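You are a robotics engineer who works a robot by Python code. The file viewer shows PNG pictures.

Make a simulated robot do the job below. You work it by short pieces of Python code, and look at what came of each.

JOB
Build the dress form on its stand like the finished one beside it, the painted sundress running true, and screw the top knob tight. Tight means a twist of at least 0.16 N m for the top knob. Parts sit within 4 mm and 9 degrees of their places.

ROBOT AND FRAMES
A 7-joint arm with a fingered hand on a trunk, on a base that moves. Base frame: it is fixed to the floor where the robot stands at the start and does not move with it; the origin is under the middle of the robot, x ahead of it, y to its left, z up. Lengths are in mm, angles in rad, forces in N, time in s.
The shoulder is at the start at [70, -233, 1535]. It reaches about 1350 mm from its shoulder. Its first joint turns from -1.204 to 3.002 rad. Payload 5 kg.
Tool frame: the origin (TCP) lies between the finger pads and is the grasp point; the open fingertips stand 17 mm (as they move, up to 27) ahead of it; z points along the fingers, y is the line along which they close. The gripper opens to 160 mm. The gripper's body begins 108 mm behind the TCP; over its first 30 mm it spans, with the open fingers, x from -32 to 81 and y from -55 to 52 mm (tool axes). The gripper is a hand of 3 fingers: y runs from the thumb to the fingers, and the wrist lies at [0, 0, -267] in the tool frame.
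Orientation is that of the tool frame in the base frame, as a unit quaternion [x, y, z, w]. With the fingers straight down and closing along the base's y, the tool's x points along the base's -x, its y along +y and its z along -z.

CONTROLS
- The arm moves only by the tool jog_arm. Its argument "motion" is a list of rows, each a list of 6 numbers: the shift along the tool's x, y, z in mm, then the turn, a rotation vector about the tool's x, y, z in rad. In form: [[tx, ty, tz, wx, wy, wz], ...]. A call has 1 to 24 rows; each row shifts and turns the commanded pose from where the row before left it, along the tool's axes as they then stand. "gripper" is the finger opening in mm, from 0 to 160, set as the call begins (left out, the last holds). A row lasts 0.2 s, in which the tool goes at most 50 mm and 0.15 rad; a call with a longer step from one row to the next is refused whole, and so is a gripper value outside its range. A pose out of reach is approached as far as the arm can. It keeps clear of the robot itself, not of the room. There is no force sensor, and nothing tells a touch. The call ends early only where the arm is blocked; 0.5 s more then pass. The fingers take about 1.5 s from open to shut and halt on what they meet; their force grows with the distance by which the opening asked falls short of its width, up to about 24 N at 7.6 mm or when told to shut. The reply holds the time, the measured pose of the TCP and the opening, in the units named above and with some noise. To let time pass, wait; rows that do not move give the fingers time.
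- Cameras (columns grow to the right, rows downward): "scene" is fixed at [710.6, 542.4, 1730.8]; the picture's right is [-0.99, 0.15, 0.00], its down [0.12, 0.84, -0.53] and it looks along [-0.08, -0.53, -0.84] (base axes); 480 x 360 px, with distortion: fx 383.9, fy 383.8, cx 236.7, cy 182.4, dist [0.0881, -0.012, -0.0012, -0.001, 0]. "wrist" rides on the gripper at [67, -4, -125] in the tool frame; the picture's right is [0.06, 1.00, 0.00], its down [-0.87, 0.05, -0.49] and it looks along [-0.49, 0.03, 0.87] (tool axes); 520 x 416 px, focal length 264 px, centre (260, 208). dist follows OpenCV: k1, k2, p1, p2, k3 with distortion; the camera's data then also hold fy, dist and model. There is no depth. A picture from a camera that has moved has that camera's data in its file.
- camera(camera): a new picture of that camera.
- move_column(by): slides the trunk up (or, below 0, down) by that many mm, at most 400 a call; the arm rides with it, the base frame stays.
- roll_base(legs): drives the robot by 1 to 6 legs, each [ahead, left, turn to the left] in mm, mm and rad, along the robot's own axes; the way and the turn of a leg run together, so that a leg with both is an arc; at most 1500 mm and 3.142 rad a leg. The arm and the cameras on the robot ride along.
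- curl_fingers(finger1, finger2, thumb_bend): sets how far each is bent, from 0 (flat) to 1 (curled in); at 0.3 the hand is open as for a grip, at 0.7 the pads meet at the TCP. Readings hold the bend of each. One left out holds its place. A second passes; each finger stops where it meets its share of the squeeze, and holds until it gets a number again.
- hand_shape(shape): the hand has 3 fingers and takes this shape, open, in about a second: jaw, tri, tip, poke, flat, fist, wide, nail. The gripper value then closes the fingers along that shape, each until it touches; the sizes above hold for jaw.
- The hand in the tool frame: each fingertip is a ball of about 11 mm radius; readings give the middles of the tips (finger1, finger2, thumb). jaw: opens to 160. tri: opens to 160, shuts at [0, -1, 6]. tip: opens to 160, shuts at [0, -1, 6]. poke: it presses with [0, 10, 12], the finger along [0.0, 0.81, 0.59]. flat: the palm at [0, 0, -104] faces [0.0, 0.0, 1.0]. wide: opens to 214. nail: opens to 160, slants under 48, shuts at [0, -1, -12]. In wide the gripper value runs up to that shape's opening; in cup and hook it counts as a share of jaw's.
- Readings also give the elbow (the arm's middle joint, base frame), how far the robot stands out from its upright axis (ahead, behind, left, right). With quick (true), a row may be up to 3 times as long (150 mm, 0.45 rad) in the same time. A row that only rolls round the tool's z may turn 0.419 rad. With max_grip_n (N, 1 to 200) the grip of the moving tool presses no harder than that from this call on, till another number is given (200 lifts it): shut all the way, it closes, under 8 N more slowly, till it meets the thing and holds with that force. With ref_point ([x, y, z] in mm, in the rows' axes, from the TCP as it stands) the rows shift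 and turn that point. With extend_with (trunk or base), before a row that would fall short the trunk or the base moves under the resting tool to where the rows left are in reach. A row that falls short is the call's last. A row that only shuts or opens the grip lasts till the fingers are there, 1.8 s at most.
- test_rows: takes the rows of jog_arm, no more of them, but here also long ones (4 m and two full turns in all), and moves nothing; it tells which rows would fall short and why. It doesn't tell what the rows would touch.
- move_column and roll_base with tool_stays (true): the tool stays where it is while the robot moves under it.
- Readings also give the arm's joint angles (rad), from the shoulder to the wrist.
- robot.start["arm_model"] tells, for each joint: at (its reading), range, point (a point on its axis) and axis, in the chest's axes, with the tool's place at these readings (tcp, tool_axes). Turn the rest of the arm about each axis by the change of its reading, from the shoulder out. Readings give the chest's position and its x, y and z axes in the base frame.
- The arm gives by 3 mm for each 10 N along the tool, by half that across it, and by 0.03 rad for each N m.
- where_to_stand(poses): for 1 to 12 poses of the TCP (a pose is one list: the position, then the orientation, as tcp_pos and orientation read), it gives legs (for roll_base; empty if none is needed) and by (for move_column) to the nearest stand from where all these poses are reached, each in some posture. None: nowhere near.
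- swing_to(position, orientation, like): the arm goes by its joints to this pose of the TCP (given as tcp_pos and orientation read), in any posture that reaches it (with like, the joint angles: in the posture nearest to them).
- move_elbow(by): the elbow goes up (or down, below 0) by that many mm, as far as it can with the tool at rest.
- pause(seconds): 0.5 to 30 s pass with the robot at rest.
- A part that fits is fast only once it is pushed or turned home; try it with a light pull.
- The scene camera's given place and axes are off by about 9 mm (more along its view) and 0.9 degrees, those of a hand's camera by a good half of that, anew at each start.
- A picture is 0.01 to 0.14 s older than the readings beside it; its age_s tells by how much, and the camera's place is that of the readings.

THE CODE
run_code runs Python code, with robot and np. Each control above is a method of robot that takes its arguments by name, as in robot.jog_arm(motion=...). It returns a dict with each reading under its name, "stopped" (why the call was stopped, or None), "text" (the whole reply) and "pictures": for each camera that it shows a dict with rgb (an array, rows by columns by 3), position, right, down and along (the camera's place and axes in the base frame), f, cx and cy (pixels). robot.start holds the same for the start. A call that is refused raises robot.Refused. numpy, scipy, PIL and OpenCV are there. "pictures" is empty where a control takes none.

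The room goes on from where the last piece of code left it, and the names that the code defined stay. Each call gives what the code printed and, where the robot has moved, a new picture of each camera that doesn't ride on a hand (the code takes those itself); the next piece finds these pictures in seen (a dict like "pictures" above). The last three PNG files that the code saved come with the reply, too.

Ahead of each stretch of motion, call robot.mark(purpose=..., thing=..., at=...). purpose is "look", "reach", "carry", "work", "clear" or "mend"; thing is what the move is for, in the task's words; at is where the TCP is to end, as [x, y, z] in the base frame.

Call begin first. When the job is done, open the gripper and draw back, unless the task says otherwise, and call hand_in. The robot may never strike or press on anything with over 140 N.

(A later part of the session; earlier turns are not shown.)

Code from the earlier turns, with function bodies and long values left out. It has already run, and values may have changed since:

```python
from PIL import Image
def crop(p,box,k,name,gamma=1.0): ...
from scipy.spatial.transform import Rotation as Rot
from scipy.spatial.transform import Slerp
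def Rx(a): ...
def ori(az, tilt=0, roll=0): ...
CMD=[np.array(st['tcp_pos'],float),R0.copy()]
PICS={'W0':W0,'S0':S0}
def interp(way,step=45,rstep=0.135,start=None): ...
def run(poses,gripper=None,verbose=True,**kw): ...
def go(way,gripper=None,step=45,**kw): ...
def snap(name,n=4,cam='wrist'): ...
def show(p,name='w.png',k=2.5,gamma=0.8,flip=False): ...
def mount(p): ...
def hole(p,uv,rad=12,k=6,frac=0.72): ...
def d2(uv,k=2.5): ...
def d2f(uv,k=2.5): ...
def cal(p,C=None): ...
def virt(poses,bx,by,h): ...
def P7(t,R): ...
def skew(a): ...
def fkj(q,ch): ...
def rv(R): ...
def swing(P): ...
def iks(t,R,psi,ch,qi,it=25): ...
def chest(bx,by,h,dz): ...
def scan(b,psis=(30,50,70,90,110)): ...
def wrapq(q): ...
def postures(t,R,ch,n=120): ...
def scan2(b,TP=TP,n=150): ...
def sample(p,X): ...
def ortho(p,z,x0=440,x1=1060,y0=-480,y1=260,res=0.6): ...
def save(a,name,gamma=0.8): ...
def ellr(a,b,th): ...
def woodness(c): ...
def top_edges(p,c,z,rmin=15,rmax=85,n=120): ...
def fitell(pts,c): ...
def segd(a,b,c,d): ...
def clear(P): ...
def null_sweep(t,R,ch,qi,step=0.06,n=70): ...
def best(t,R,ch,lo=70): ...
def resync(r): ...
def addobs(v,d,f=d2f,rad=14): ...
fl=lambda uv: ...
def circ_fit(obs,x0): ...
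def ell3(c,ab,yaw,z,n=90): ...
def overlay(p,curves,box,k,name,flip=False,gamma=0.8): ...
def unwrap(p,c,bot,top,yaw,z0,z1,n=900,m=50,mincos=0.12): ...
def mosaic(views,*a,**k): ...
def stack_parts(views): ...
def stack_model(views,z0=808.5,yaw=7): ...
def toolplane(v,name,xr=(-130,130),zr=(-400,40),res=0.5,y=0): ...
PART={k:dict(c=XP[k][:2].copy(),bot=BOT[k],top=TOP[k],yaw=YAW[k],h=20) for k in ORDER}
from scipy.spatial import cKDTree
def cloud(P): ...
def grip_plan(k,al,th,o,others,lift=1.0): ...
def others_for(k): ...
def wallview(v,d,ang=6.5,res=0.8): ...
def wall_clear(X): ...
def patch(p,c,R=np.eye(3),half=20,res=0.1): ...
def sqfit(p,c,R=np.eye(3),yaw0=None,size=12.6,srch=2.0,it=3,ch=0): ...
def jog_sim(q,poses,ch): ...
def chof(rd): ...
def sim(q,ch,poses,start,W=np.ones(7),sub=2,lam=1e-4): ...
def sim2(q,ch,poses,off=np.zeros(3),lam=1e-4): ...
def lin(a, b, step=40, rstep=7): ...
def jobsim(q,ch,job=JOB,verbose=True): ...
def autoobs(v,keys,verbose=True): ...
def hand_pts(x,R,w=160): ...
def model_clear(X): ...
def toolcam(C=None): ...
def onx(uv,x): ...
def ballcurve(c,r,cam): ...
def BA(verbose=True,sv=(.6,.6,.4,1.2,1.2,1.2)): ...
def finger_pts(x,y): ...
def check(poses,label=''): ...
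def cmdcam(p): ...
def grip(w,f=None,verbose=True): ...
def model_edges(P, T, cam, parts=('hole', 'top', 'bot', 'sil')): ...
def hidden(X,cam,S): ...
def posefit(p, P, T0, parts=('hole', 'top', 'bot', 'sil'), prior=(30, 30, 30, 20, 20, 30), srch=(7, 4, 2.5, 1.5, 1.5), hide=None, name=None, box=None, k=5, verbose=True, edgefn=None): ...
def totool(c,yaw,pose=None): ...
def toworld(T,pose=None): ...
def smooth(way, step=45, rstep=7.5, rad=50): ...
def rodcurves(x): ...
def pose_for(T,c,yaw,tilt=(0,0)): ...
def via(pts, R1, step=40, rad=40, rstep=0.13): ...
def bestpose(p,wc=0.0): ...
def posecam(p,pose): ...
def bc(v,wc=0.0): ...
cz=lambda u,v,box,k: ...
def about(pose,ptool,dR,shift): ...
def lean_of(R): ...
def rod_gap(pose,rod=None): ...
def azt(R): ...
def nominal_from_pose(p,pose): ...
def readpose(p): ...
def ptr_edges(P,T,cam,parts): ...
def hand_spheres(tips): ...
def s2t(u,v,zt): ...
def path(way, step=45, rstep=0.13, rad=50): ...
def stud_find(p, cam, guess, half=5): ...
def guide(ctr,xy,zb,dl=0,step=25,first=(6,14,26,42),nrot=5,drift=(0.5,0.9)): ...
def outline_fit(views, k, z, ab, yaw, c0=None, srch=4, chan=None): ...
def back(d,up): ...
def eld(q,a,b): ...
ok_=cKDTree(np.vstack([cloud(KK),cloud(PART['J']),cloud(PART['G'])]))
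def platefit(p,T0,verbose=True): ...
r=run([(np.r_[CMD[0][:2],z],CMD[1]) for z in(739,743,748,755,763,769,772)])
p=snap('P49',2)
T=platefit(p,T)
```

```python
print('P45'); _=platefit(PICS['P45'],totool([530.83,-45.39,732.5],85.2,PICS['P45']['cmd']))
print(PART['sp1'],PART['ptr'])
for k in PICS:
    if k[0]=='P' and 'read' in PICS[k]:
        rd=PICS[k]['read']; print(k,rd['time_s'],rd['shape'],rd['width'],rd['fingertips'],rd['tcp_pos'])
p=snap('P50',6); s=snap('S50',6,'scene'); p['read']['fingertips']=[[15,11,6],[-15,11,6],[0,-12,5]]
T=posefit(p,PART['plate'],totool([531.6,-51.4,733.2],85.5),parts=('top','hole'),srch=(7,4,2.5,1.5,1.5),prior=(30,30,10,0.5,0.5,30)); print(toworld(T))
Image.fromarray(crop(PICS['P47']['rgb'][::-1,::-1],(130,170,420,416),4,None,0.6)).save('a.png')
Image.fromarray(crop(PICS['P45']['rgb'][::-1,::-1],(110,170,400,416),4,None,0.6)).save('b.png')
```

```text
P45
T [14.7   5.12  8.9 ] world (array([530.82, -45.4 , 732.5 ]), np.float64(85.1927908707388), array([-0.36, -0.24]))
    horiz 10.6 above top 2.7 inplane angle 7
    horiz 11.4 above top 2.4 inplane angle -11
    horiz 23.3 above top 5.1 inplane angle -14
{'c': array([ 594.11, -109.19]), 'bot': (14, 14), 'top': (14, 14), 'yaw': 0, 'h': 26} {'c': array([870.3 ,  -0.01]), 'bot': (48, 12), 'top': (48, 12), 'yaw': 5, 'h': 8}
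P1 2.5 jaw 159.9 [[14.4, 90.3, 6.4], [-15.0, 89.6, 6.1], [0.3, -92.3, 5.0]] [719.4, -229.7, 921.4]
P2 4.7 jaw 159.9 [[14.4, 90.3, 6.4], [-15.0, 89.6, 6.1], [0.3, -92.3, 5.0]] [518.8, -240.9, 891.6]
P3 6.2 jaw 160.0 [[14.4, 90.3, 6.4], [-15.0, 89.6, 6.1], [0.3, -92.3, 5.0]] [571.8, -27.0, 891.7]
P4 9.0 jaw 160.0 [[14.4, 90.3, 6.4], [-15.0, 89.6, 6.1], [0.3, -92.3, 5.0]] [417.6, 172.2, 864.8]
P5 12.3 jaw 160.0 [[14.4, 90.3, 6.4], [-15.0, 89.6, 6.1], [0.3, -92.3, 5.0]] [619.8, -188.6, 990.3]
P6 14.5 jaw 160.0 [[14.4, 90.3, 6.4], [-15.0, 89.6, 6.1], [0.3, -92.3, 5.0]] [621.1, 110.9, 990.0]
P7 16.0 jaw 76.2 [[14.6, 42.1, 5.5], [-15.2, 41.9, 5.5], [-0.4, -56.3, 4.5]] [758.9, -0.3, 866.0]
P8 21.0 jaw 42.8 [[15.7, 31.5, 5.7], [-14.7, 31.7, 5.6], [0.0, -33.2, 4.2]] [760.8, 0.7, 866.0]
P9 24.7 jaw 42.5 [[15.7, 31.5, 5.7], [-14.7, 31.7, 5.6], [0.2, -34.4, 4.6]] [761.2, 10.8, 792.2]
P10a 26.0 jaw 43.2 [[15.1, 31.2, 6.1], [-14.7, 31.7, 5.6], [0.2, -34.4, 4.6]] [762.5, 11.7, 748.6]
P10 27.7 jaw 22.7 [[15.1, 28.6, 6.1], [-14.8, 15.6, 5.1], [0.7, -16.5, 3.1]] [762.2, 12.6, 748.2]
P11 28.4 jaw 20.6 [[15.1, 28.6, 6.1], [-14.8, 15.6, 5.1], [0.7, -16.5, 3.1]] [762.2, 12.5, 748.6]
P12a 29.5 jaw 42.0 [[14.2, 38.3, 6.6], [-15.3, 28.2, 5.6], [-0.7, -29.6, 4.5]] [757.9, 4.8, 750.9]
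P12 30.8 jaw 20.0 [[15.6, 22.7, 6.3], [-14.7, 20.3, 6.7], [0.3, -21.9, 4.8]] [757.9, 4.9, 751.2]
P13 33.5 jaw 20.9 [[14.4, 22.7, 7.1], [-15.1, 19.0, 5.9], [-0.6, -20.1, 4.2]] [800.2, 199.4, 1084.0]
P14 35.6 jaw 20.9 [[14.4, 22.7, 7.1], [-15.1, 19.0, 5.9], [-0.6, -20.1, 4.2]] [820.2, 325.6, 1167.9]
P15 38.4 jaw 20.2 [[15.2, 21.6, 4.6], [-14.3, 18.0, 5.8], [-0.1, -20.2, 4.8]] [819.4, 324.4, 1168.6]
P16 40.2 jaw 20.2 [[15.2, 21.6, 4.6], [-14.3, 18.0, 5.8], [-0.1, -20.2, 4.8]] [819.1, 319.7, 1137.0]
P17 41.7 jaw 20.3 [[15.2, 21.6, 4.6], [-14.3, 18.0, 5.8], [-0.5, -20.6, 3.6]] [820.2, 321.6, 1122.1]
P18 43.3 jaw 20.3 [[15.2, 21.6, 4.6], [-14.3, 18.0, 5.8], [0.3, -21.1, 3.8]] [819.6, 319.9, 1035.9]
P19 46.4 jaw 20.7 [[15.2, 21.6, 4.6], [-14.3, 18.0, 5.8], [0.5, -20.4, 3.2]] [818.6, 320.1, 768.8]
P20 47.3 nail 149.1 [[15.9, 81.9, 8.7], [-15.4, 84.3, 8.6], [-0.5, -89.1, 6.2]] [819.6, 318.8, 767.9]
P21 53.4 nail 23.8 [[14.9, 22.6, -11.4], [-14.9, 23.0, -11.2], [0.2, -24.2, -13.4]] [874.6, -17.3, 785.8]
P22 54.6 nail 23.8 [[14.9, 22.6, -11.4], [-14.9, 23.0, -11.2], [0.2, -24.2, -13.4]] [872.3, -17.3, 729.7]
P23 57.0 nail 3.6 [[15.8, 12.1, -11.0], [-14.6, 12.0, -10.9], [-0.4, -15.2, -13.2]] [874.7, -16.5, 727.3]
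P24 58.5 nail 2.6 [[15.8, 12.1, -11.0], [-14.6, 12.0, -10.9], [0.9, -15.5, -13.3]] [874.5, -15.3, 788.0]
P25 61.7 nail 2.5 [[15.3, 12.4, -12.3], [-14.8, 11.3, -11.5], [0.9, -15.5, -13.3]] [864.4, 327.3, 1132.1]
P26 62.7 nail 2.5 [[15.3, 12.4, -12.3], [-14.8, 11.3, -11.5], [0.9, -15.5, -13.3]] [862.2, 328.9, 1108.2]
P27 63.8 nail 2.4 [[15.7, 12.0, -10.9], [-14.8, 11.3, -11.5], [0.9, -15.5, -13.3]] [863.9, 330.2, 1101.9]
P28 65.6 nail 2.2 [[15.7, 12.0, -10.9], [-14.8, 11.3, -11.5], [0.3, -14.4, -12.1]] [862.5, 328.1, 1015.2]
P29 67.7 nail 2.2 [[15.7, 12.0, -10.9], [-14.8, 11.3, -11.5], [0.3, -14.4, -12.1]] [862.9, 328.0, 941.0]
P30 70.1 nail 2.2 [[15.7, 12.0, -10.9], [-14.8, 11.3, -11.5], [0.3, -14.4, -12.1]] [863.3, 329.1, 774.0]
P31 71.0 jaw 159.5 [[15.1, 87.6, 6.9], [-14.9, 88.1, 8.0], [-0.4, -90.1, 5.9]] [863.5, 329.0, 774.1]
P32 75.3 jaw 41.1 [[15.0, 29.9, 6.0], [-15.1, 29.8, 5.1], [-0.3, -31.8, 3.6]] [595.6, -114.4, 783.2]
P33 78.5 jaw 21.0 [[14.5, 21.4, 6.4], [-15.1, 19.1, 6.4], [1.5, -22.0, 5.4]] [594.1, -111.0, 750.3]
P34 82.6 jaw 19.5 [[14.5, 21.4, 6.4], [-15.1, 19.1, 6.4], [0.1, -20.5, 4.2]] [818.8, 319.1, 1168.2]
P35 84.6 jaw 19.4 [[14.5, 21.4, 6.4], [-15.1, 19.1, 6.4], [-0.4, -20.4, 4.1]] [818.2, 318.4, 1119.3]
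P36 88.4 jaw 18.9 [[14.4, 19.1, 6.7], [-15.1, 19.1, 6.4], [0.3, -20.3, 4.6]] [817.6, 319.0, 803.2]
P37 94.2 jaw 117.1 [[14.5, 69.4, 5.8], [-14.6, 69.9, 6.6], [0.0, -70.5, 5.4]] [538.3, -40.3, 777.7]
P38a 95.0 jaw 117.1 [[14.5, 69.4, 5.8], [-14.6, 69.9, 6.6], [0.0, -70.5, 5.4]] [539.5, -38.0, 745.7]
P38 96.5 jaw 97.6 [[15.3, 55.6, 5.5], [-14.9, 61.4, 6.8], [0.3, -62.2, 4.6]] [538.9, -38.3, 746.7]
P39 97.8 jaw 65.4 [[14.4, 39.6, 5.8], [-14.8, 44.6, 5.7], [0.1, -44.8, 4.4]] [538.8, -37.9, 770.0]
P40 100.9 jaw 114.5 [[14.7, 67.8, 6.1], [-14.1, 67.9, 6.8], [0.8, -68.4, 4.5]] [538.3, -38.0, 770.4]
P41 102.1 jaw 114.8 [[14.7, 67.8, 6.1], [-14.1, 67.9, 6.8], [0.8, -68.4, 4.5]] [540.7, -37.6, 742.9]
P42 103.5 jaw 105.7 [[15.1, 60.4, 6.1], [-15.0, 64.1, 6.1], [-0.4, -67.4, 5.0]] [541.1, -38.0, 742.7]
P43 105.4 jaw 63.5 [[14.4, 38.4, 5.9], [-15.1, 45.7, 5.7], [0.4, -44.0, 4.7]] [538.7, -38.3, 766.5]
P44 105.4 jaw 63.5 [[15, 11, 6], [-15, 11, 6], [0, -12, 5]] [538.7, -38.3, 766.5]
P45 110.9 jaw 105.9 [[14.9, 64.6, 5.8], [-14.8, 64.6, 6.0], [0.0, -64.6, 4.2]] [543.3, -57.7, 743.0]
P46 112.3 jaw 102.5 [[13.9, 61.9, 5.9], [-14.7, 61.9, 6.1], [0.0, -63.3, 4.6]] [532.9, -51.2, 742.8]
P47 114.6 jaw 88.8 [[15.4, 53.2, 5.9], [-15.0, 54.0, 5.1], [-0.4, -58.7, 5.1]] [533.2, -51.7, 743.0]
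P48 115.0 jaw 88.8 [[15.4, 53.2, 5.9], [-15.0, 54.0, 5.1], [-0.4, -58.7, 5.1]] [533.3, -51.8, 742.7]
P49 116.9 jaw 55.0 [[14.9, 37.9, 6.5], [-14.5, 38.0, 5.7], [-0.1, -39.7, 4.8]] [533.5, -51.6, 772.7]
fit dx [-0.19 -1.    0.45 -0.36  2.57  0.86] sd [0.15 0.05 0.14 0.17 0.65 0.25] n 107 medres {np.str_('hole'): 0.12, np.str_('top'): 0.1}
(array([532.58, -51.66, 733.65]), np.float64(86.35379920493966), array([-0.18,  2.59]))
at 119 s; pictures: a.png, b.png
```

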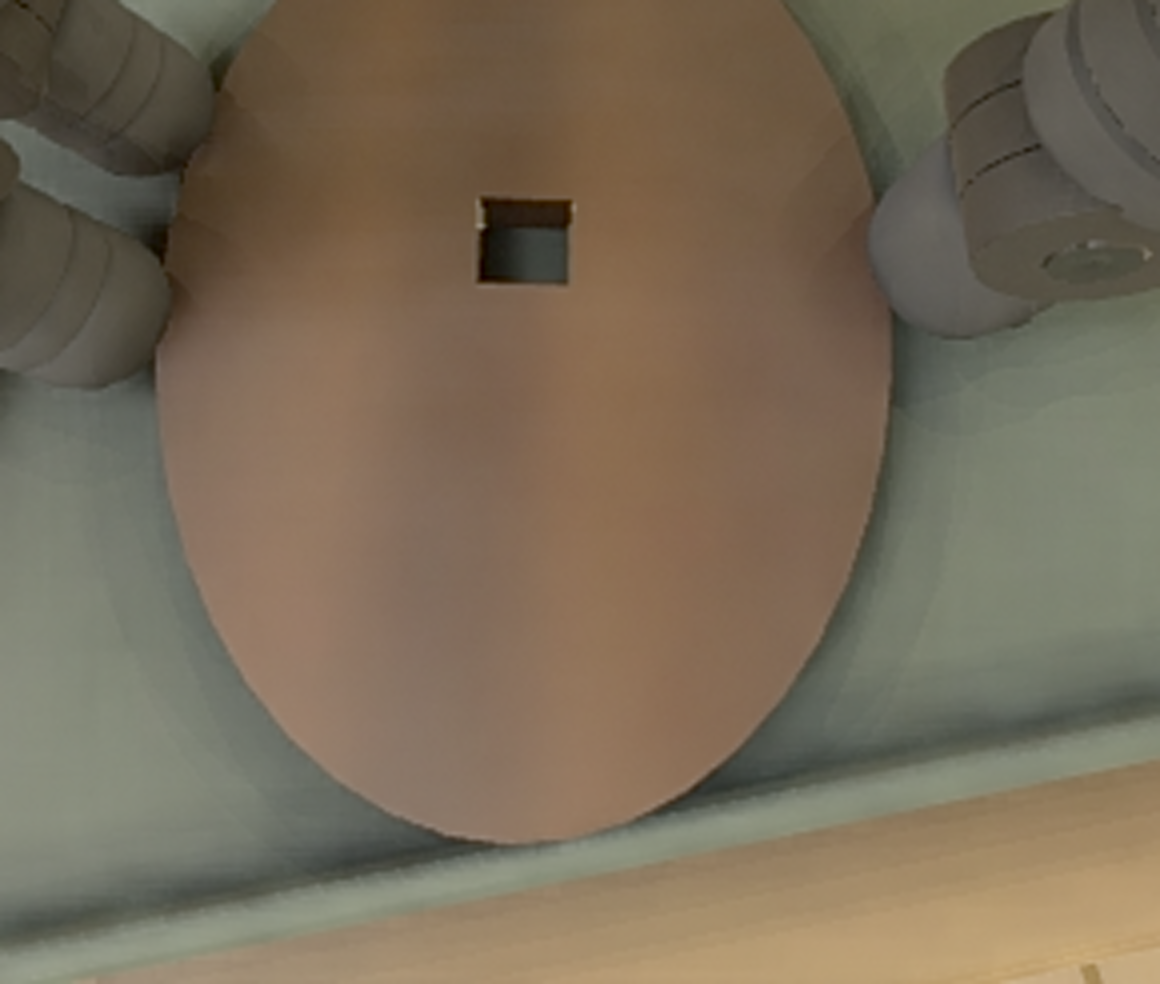

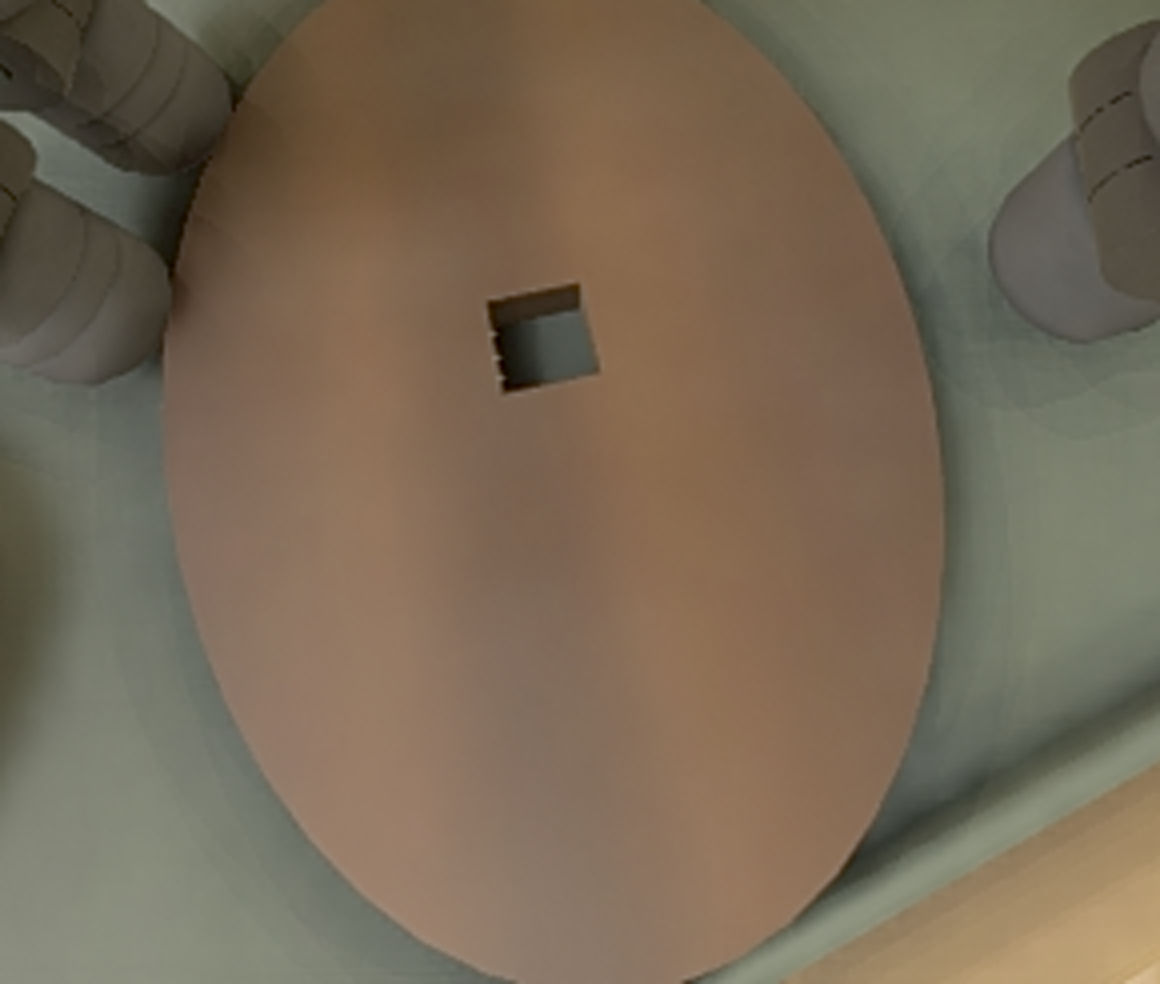

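```python
Image.fromarray(np.vstack([crop(PICS[k]['rgb'][::-1,::-1],(130,170,390,300),4,None,0.5) for k in('P21','P24')])).save('a.png')
show(PICS['P50'],'w.png',2.2,0.6,flip=True)
Image.fromarray(crop(PICS['S50']['rgb'],(225,160,315,260),10,None,0.7)).save('s.png')
```

```text
at 119 s; pictures: a.png, w.png, s.png
```

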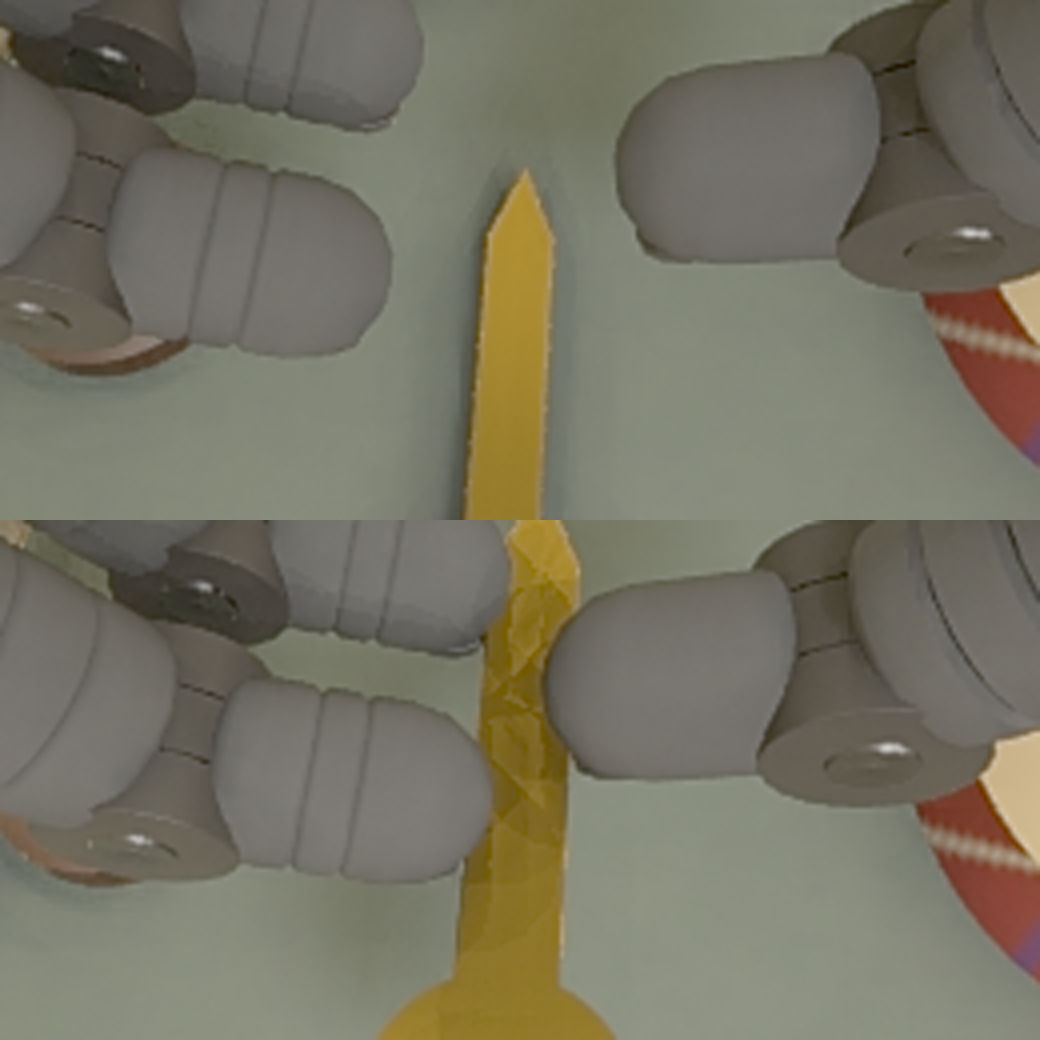

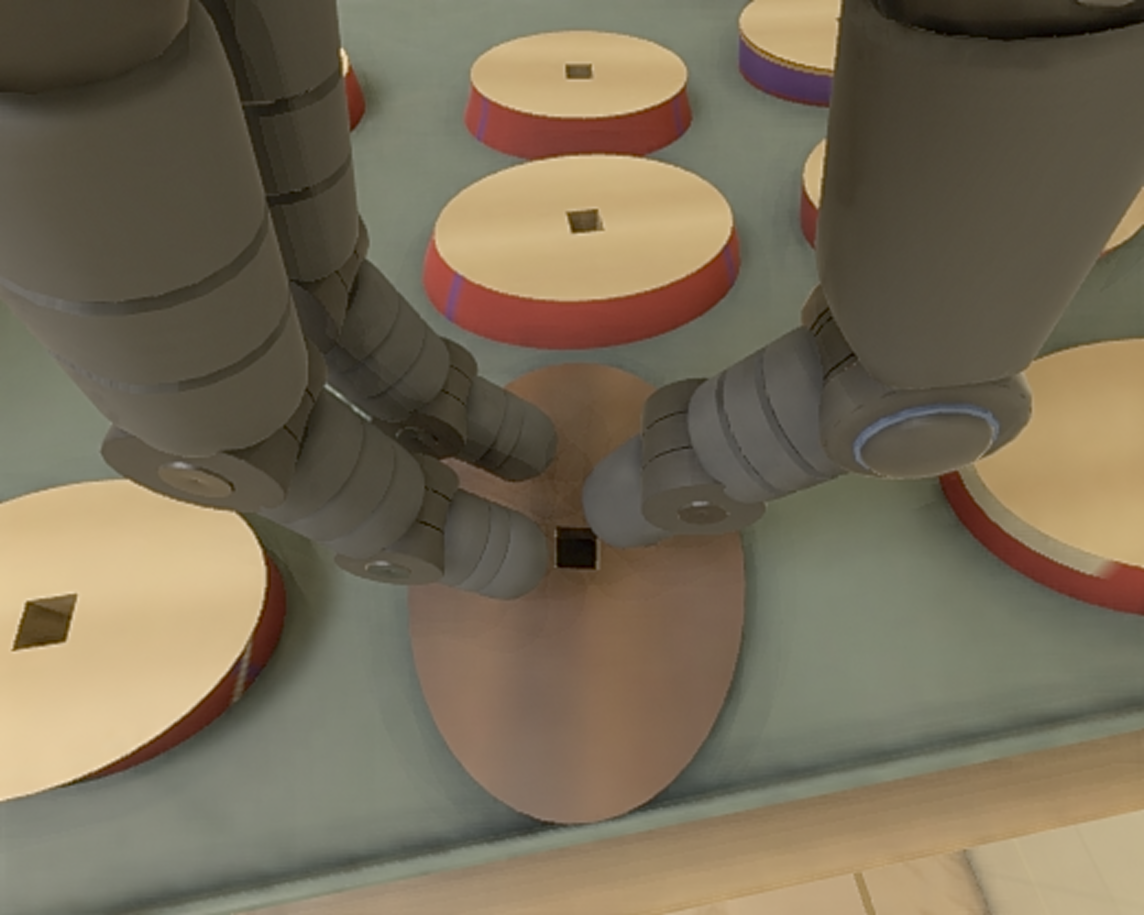

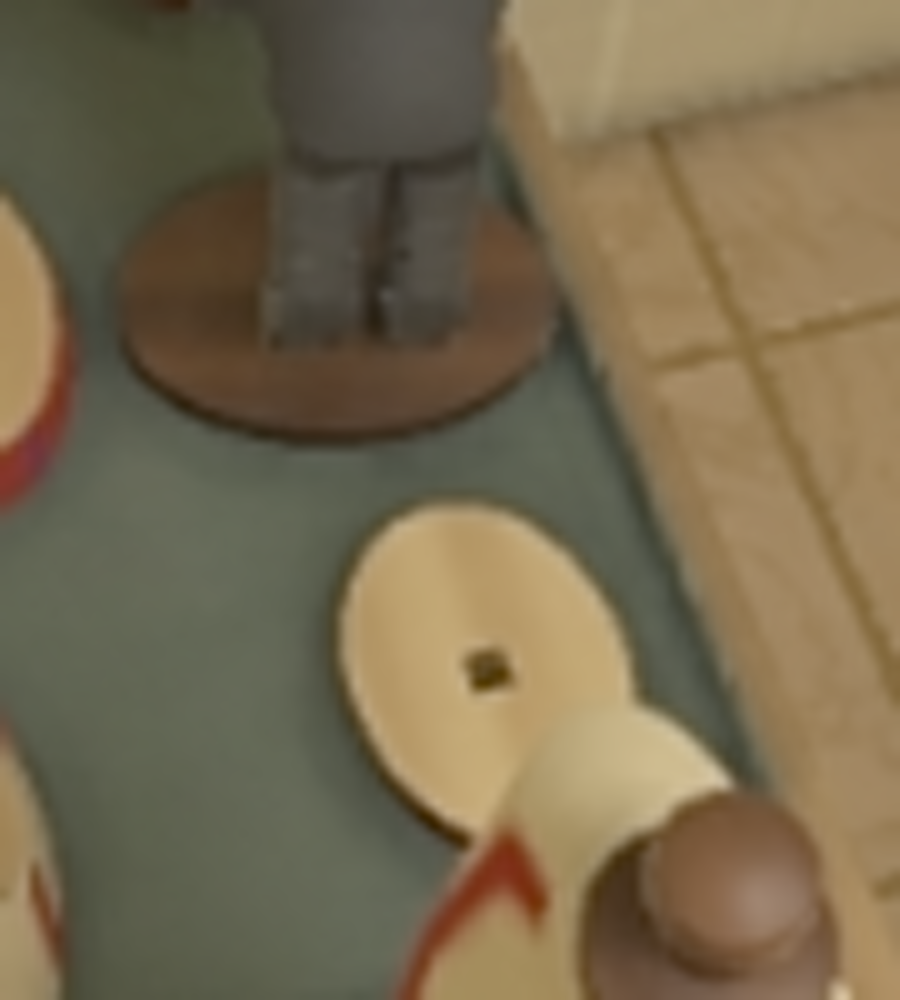

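```python
p=PICS['P50']
T=posefit(p,PART['plate'],totool([532.4,-51.6,733.2],86),parts=('top',),srch=(4,2.5,1.5,1.5),prior=(30,30,10,0.1,0.1,30),hide=lambda uv,lab:((415-uv[:,1])>190)&((415-uv[:,1])<280),name='f.png'); c,yw,_=toworld(T); print(c,yw)
R1=ori(yw-90+0.3,0)@Rx(-0.55); t1=np.r_[c[:2]+R1[:2,1]*0.8,741.8]
PART['plate']['c']=c[:2]; PART['plate']['yaw']=yw; PART['plate']['h']=8.5; trp=cKDTree(cloud(PART['plate'])); Wn=103
print(t1,[ '%.1f/%.1f'%(ok_.query(finger_pts(x,y)@R1.T+t1)[0].min()-11,trp.query(finger_pts(x,y)@R1.T+t1)[0].min()-11) for x,y in((15,Wn/2+11),(-15,Wn/2+11),(0,-Wn/2-12))])
```

```text
fit dx [-0.73 -0.19  0.47 -0.32  0.   -0.65] sd [0.08 0.07 0.23 0.28 0.1  0.2 ] n 83 medres {np.str_('top'): 0.08}
[532.54 -52.34 733.67] 85.34657376329437
[532.6  -51.54 741.8 ] ['4.0/6.0', '17.1/6.0', '47.6/4.0']
at 119 s; pictures: f.png
```

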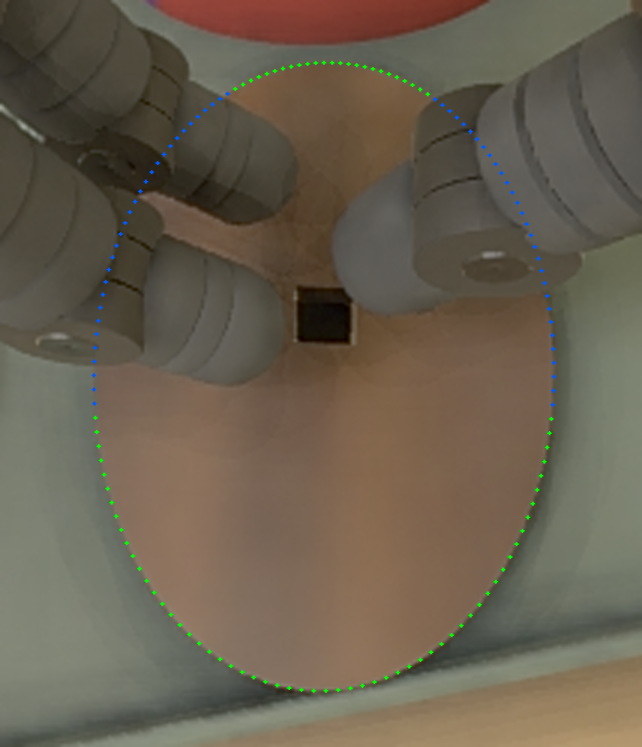

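```python
t1=np.array([532.0,-51.2,741.6])
sl=Slerp([0,1],Rot.from_matrix([CMD[1],R1]))
ps=[(np.r_[CMD[0][:2]+(t1-CMD[0])[:2]*min(1,(i+1)/4),z],sl(min(1,(i+1)/4)).as_matrix()) for i,z in enumerate((771,769,766,762,758,753,747,743,741.6))]
robot.mark(purpose='mend',thing='hem plate',at=[537.,-51.,738.])
run(ps,gripper=102,max_grip_n=200)
p=snap('P51',2); T=platefit(p,totool([531.8,-51.7,733],85.4))
grip(0,7)
p=snap('P52',2); T=platefit(p,T)
r=run([(t1+d,R1) for d in([2,0.3,0],[4.5,0.6,0],[6,0.8,-1],[6,0.8,-3.5])]); print(r['fingertips'])
p=snap('P53',3); T=platefit(p,T); show(p,'w.png',2.2,0.6,flip=True)
```

```text
t 120.7 tcp [531.  -53.  743.2] err [-1.  -1.8  1.6] rot [-0.31  0.15 -0.  ] w 100.3 q [0.881, 1.337, -1.902, 1.951, -0.63, -0.464, 0.869] elbow [466.9, -340.2, 1420.3] None
T [-0.53 -1.22  8.23] world (array([532.45, -52.37, 733.35]), np.float64(85.43879183725898), array([-0.35, -0.07]))
    horiz 15.2 above top 2.3 inplane angle 8
    horiz 15.7 above top 1.1 inplane angle -7
    horiz 14.4 above top 1.7 inplane angle 0
grip t 122.0 w 90.7 tips [[15.5, 55.2, 5.9], [-15.3, 54.9, 6.5], [0.3, -57.7, 4.7]] bend [0.48, 0.48, 0.48] err [-1.  -1.7  1.8] None
T [-0.61 -0.53  8.45] world (array([532.57, -51.7 , 733.15]), np.float64(85.49724515106735), array([-0.31, -0.38]))
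    horiz 9.1 above top 2.8 inplane angle 9
    horiz 8.6 above top 2.0 inplane angle -8
    horiz 9.3 above top 3.6 inplane angle 1
t 123.1 tcp [537.  -51.2 741.7] err [-1.  -0.8  3.6] rot [-0.09  0.02 -0.  ] w 89.7 q [0.883, 1.333, -1.897, 1.943, -0.634, -0.456, 0.866] elbow [473.3, -339.3, 1421.2] None
[[14.6, 53.9, 6.1], [-14.8, 53.6, 5.9], [0.3, -57.7, 4.7]]
T [-0.55 -1.16  8.01] world (array([538.47, -51.52, 730.08]), np.float64(85.46873445593678), array([-0.35,  0.03]))
    horiz 8.2 above top 2.5 inplane angle 8
    horiz 7.8 above top 2.5 inplane angle -8
    horiz 8.7 above top 2.8 inplane angle 0
at 123 s; pictures: scene, w.png
```

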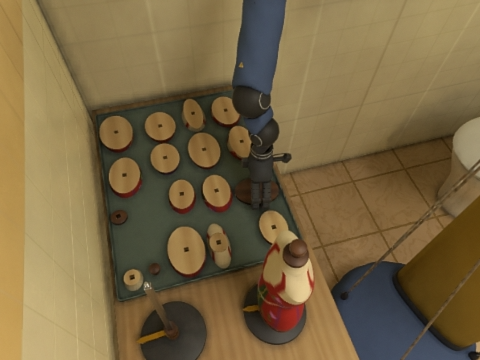

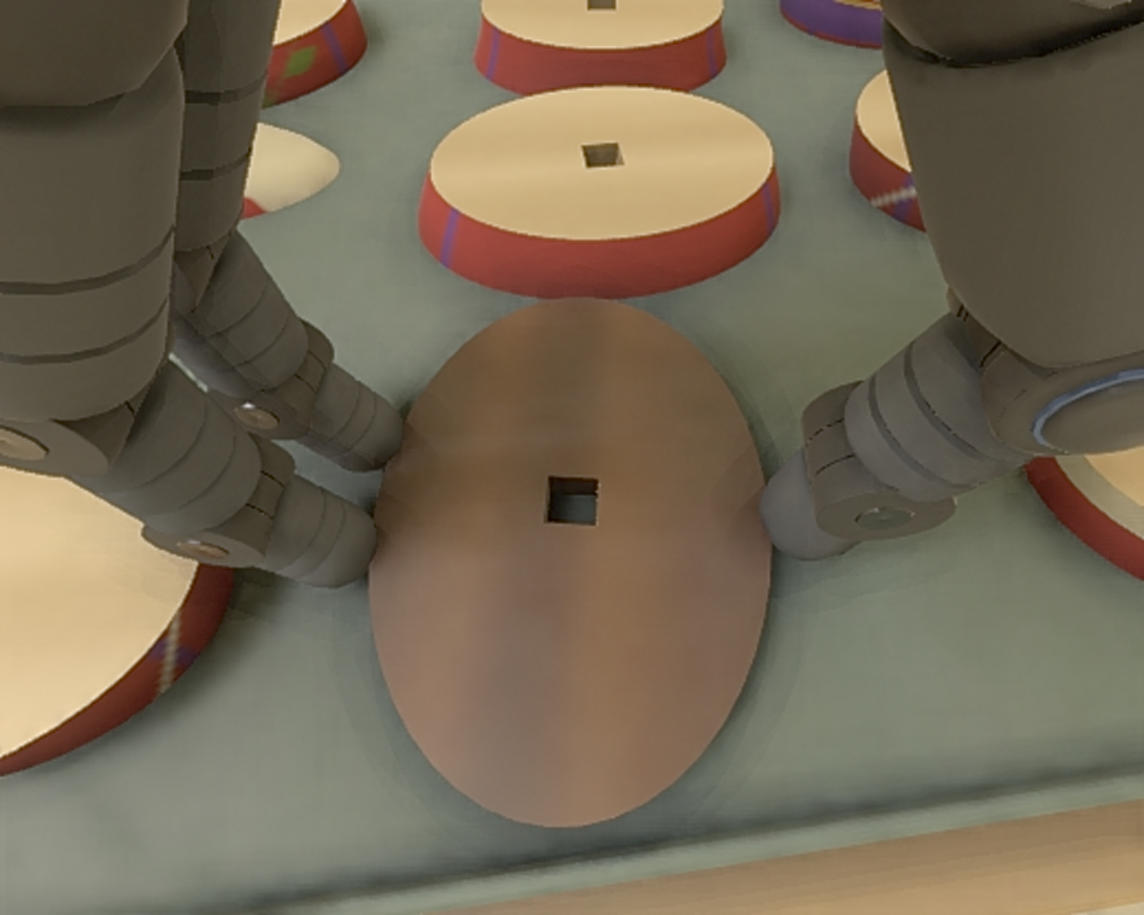

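```python
robot.mark(purpose='carry',thing='hem plate',at=[float(CMD[0][0]),float(CMD[0][1]),750.])
r=run([(np.r_[CMD[0][:2],z],CMD[1]) for z in(741,744,747,750)]); print(r['fingertips'])
p=snap('P54',1); T1=platefit(p,T); show(p,'w.png',2.2,0.6,flip=True)
```

```text
t 124.3 tcp [537.2 -53.2 751.6] err [-0.8 -2.8  1.6] rot [-0.2   0.14 -0.  ] w 90.0 q [0.89, 1.344, -1.888, 1.958, -0.654, -0.459, 0.876] elbow [468.2, -343.7, 1424.7] None
[[14.6, 53.9, 6.1], [-14.8, 53.6, 5.9], [0.3, -57.7, 4.7]]
T [-0.61 -1.12  8.64] world (array([538.53, -51.48, 741.35]), np.float64(85.56697672793004), array([-0.48, -0.21]))
    horiz 8.2 above top 3.0 inplane angle 8
    horiz 7.8 above top 2.9 inplane angle -8
    horiz 8.7 above top 3.6 inplane angle 0
at 124 s; pictures: scene, w.png
```

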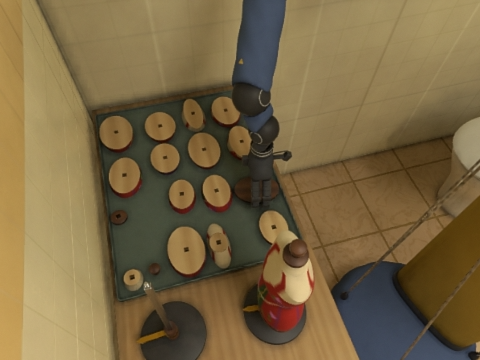

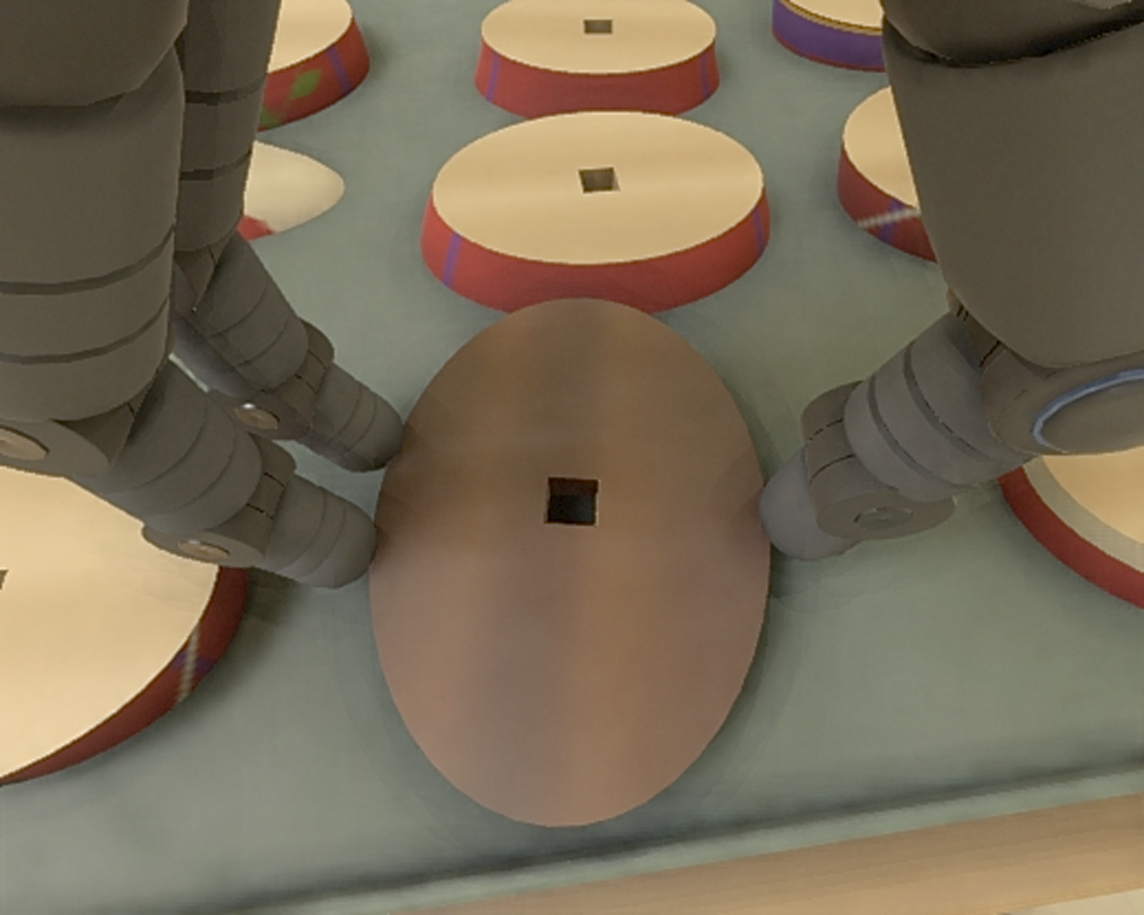

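```python
T=T1
tK,RK=pose_for((T[0],T[1]),[515.1,81.8,743.9+8.5],85.5+99)
print(tK,azt(RK))
a0=CMD[0].copy(); Ra=CMD[1].copy(); sl=Slerp([0,1],Rot.from_matrix([Ra,RK]))
ss=np.r_[0,0.01,0.05,0.12,np.linspace(.2,.93,10),0.98,1,1,1]; zs=[755,761,767,770]+[771]*10+[770,767,763.5,tK[2]+0.3]
ps=[(np.r_[a0[:2]+(tK-a0)[:2]*s,z],sl(s).as_matrix()) for s,z in zip(ss,zs)]
if check(ps):
    robot.mark(purpose='mend',thing='hem plate',at=[float(v) for v in tK])
    r=run(ps); print(r['fingertips'])
    p=snap('P55',2); T1=platefit(p,T); show(p,'w.png',2.2,0.6,flip=True)
```

```text
[514.08  81.18 761.05] (np.float64(94.57959884261241), np.float64(0.5496825582779432))
 n 18 err 0.0 arm clear [118.  98. 320.] hand-model 115 swing 124..133 marg [1.94 1.21 0.59 0.45 0.65 1.42 2.13] qend [ 1.01  1.14 -1.98  2.05 -0.8  -0.59 -0.54]
    every row is in reach
t 128.4 tcp [514.1  79.3 766.3] err [ 0.02 -1.88  4.95] rot [-0.52  0.35  0.45] w 64.9 q [1.023, 1.136, -1.979, 2.053, -0.822, -0.588, -0.532] elbow [544.7, -263.8, 1384.0] None
[[15.2, 40.0, 4.9], [-14.7, 27.3, 6.7], [-0.4, -53.1, 3.7]]
T [-14.79  -2.77   0.21] world (array([515.65,  96.14, 761.01]), np.float64(-179.46274404946317), array([-1.11, 19.54]))
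    horiz 2.2 above top -14.6 inplane angle -14
    horiz 17.8 above top -6.2 inplane angle 4
    horiz 3.6 above top -8.0 inplane angle 9
at 128 s; pictures: scene, w.png
```

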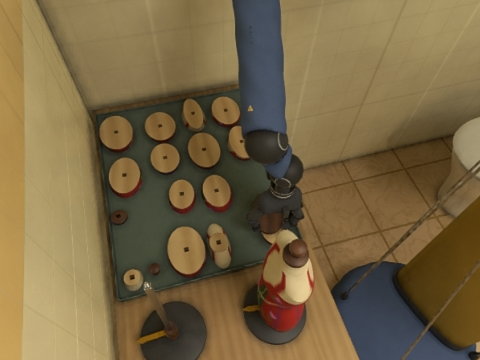

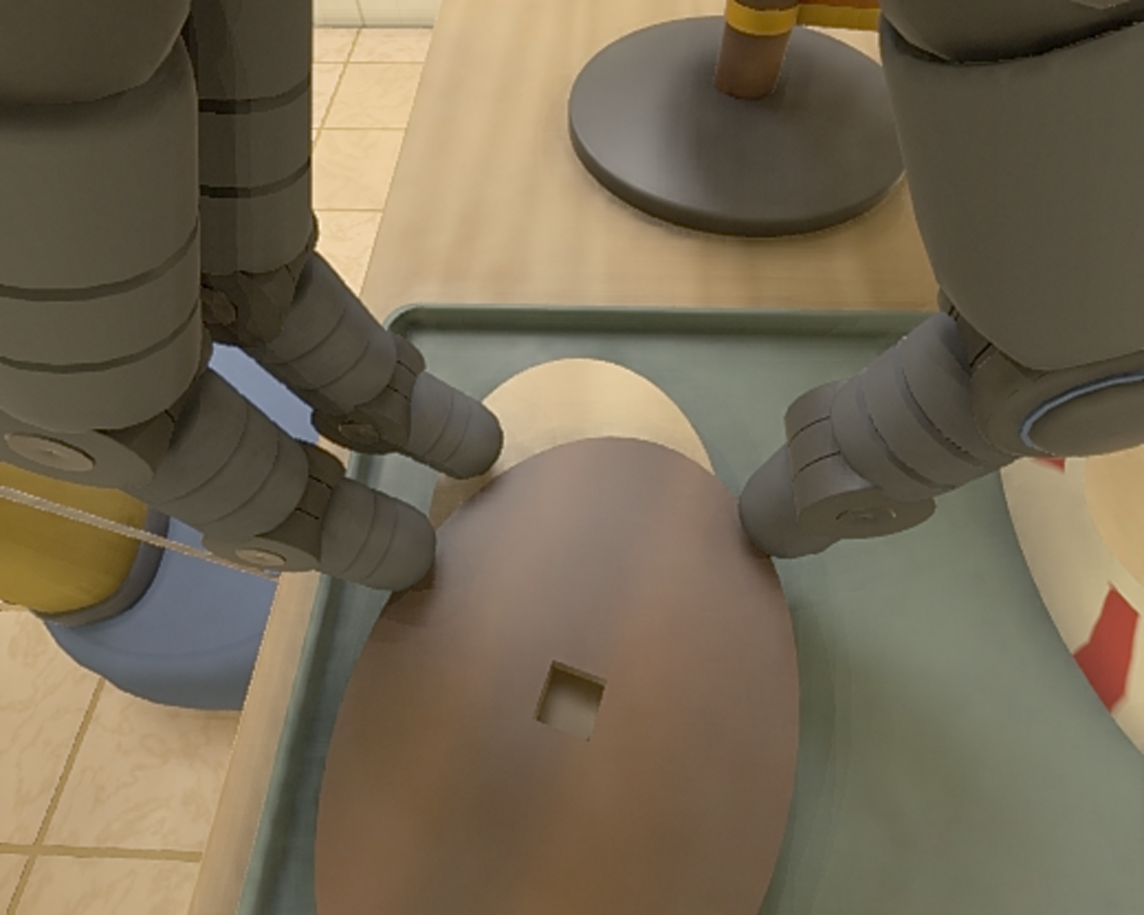

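```python
p=snap('P56',2); s=snap('S56',2,'scene')
show(p,'w.png',2.2,0.6,flip=True); Image.fromarray(crop(s['rgb'],(225,160,315,260),8,None,0.7)).save('s.png')
for q in (PICS['P55'],p):
    T=posefit(q,PART['plate'],(np.array([40.,-1,12]),totool([0,0,0],94.6+90-13)[1]),parts=('top','hole'),srch=(15,12,7,4,2.5,1.5,1.5),prior=(30,30,10,5,5,30),name='f.png')
    print(T[0],toworld(T),toworld(T,bestpose(q)))
```

```text
fit dx [-3.6   3.26 -1.89 -0.71 -0.18 -2.95] sd [0.06 0.08 0.09 0.16 0.24 0.14] n 118 medres {np.str_('hole'): 0.21, np.str_('top'): 0.12}
[43.97 -3.79 13.9 ] (array([521.3 ,  37.54, 747.78]), np.float64(168.6469686291921), array([ 0.06, -0.73])) (array([521.74,  35.62, 753.52]), np.float64(168.90718697438862), array([ 0.25, -0.42]))
fit dx [-3.6   3.27 -1.89 -0.74 -0.19 -2.95] sd [0.06 0.08 0.09 0.16 0.24 0.14] n 119 medres {np.str_('hole'): 0.21, np.str_('top'): 0.11}
[43.98 -3.79 13.91] (array([521.3 ,  37.52, 747.77]), np.float64(168.64971266032595), array([ 0.06, -0.76])) (array([521.75,  35.61, 753.52]), np.float64(168.9098817760349), array([ 0.25, -0.45]))
at 128 s; pictures: w.png, s.png, f.png
```

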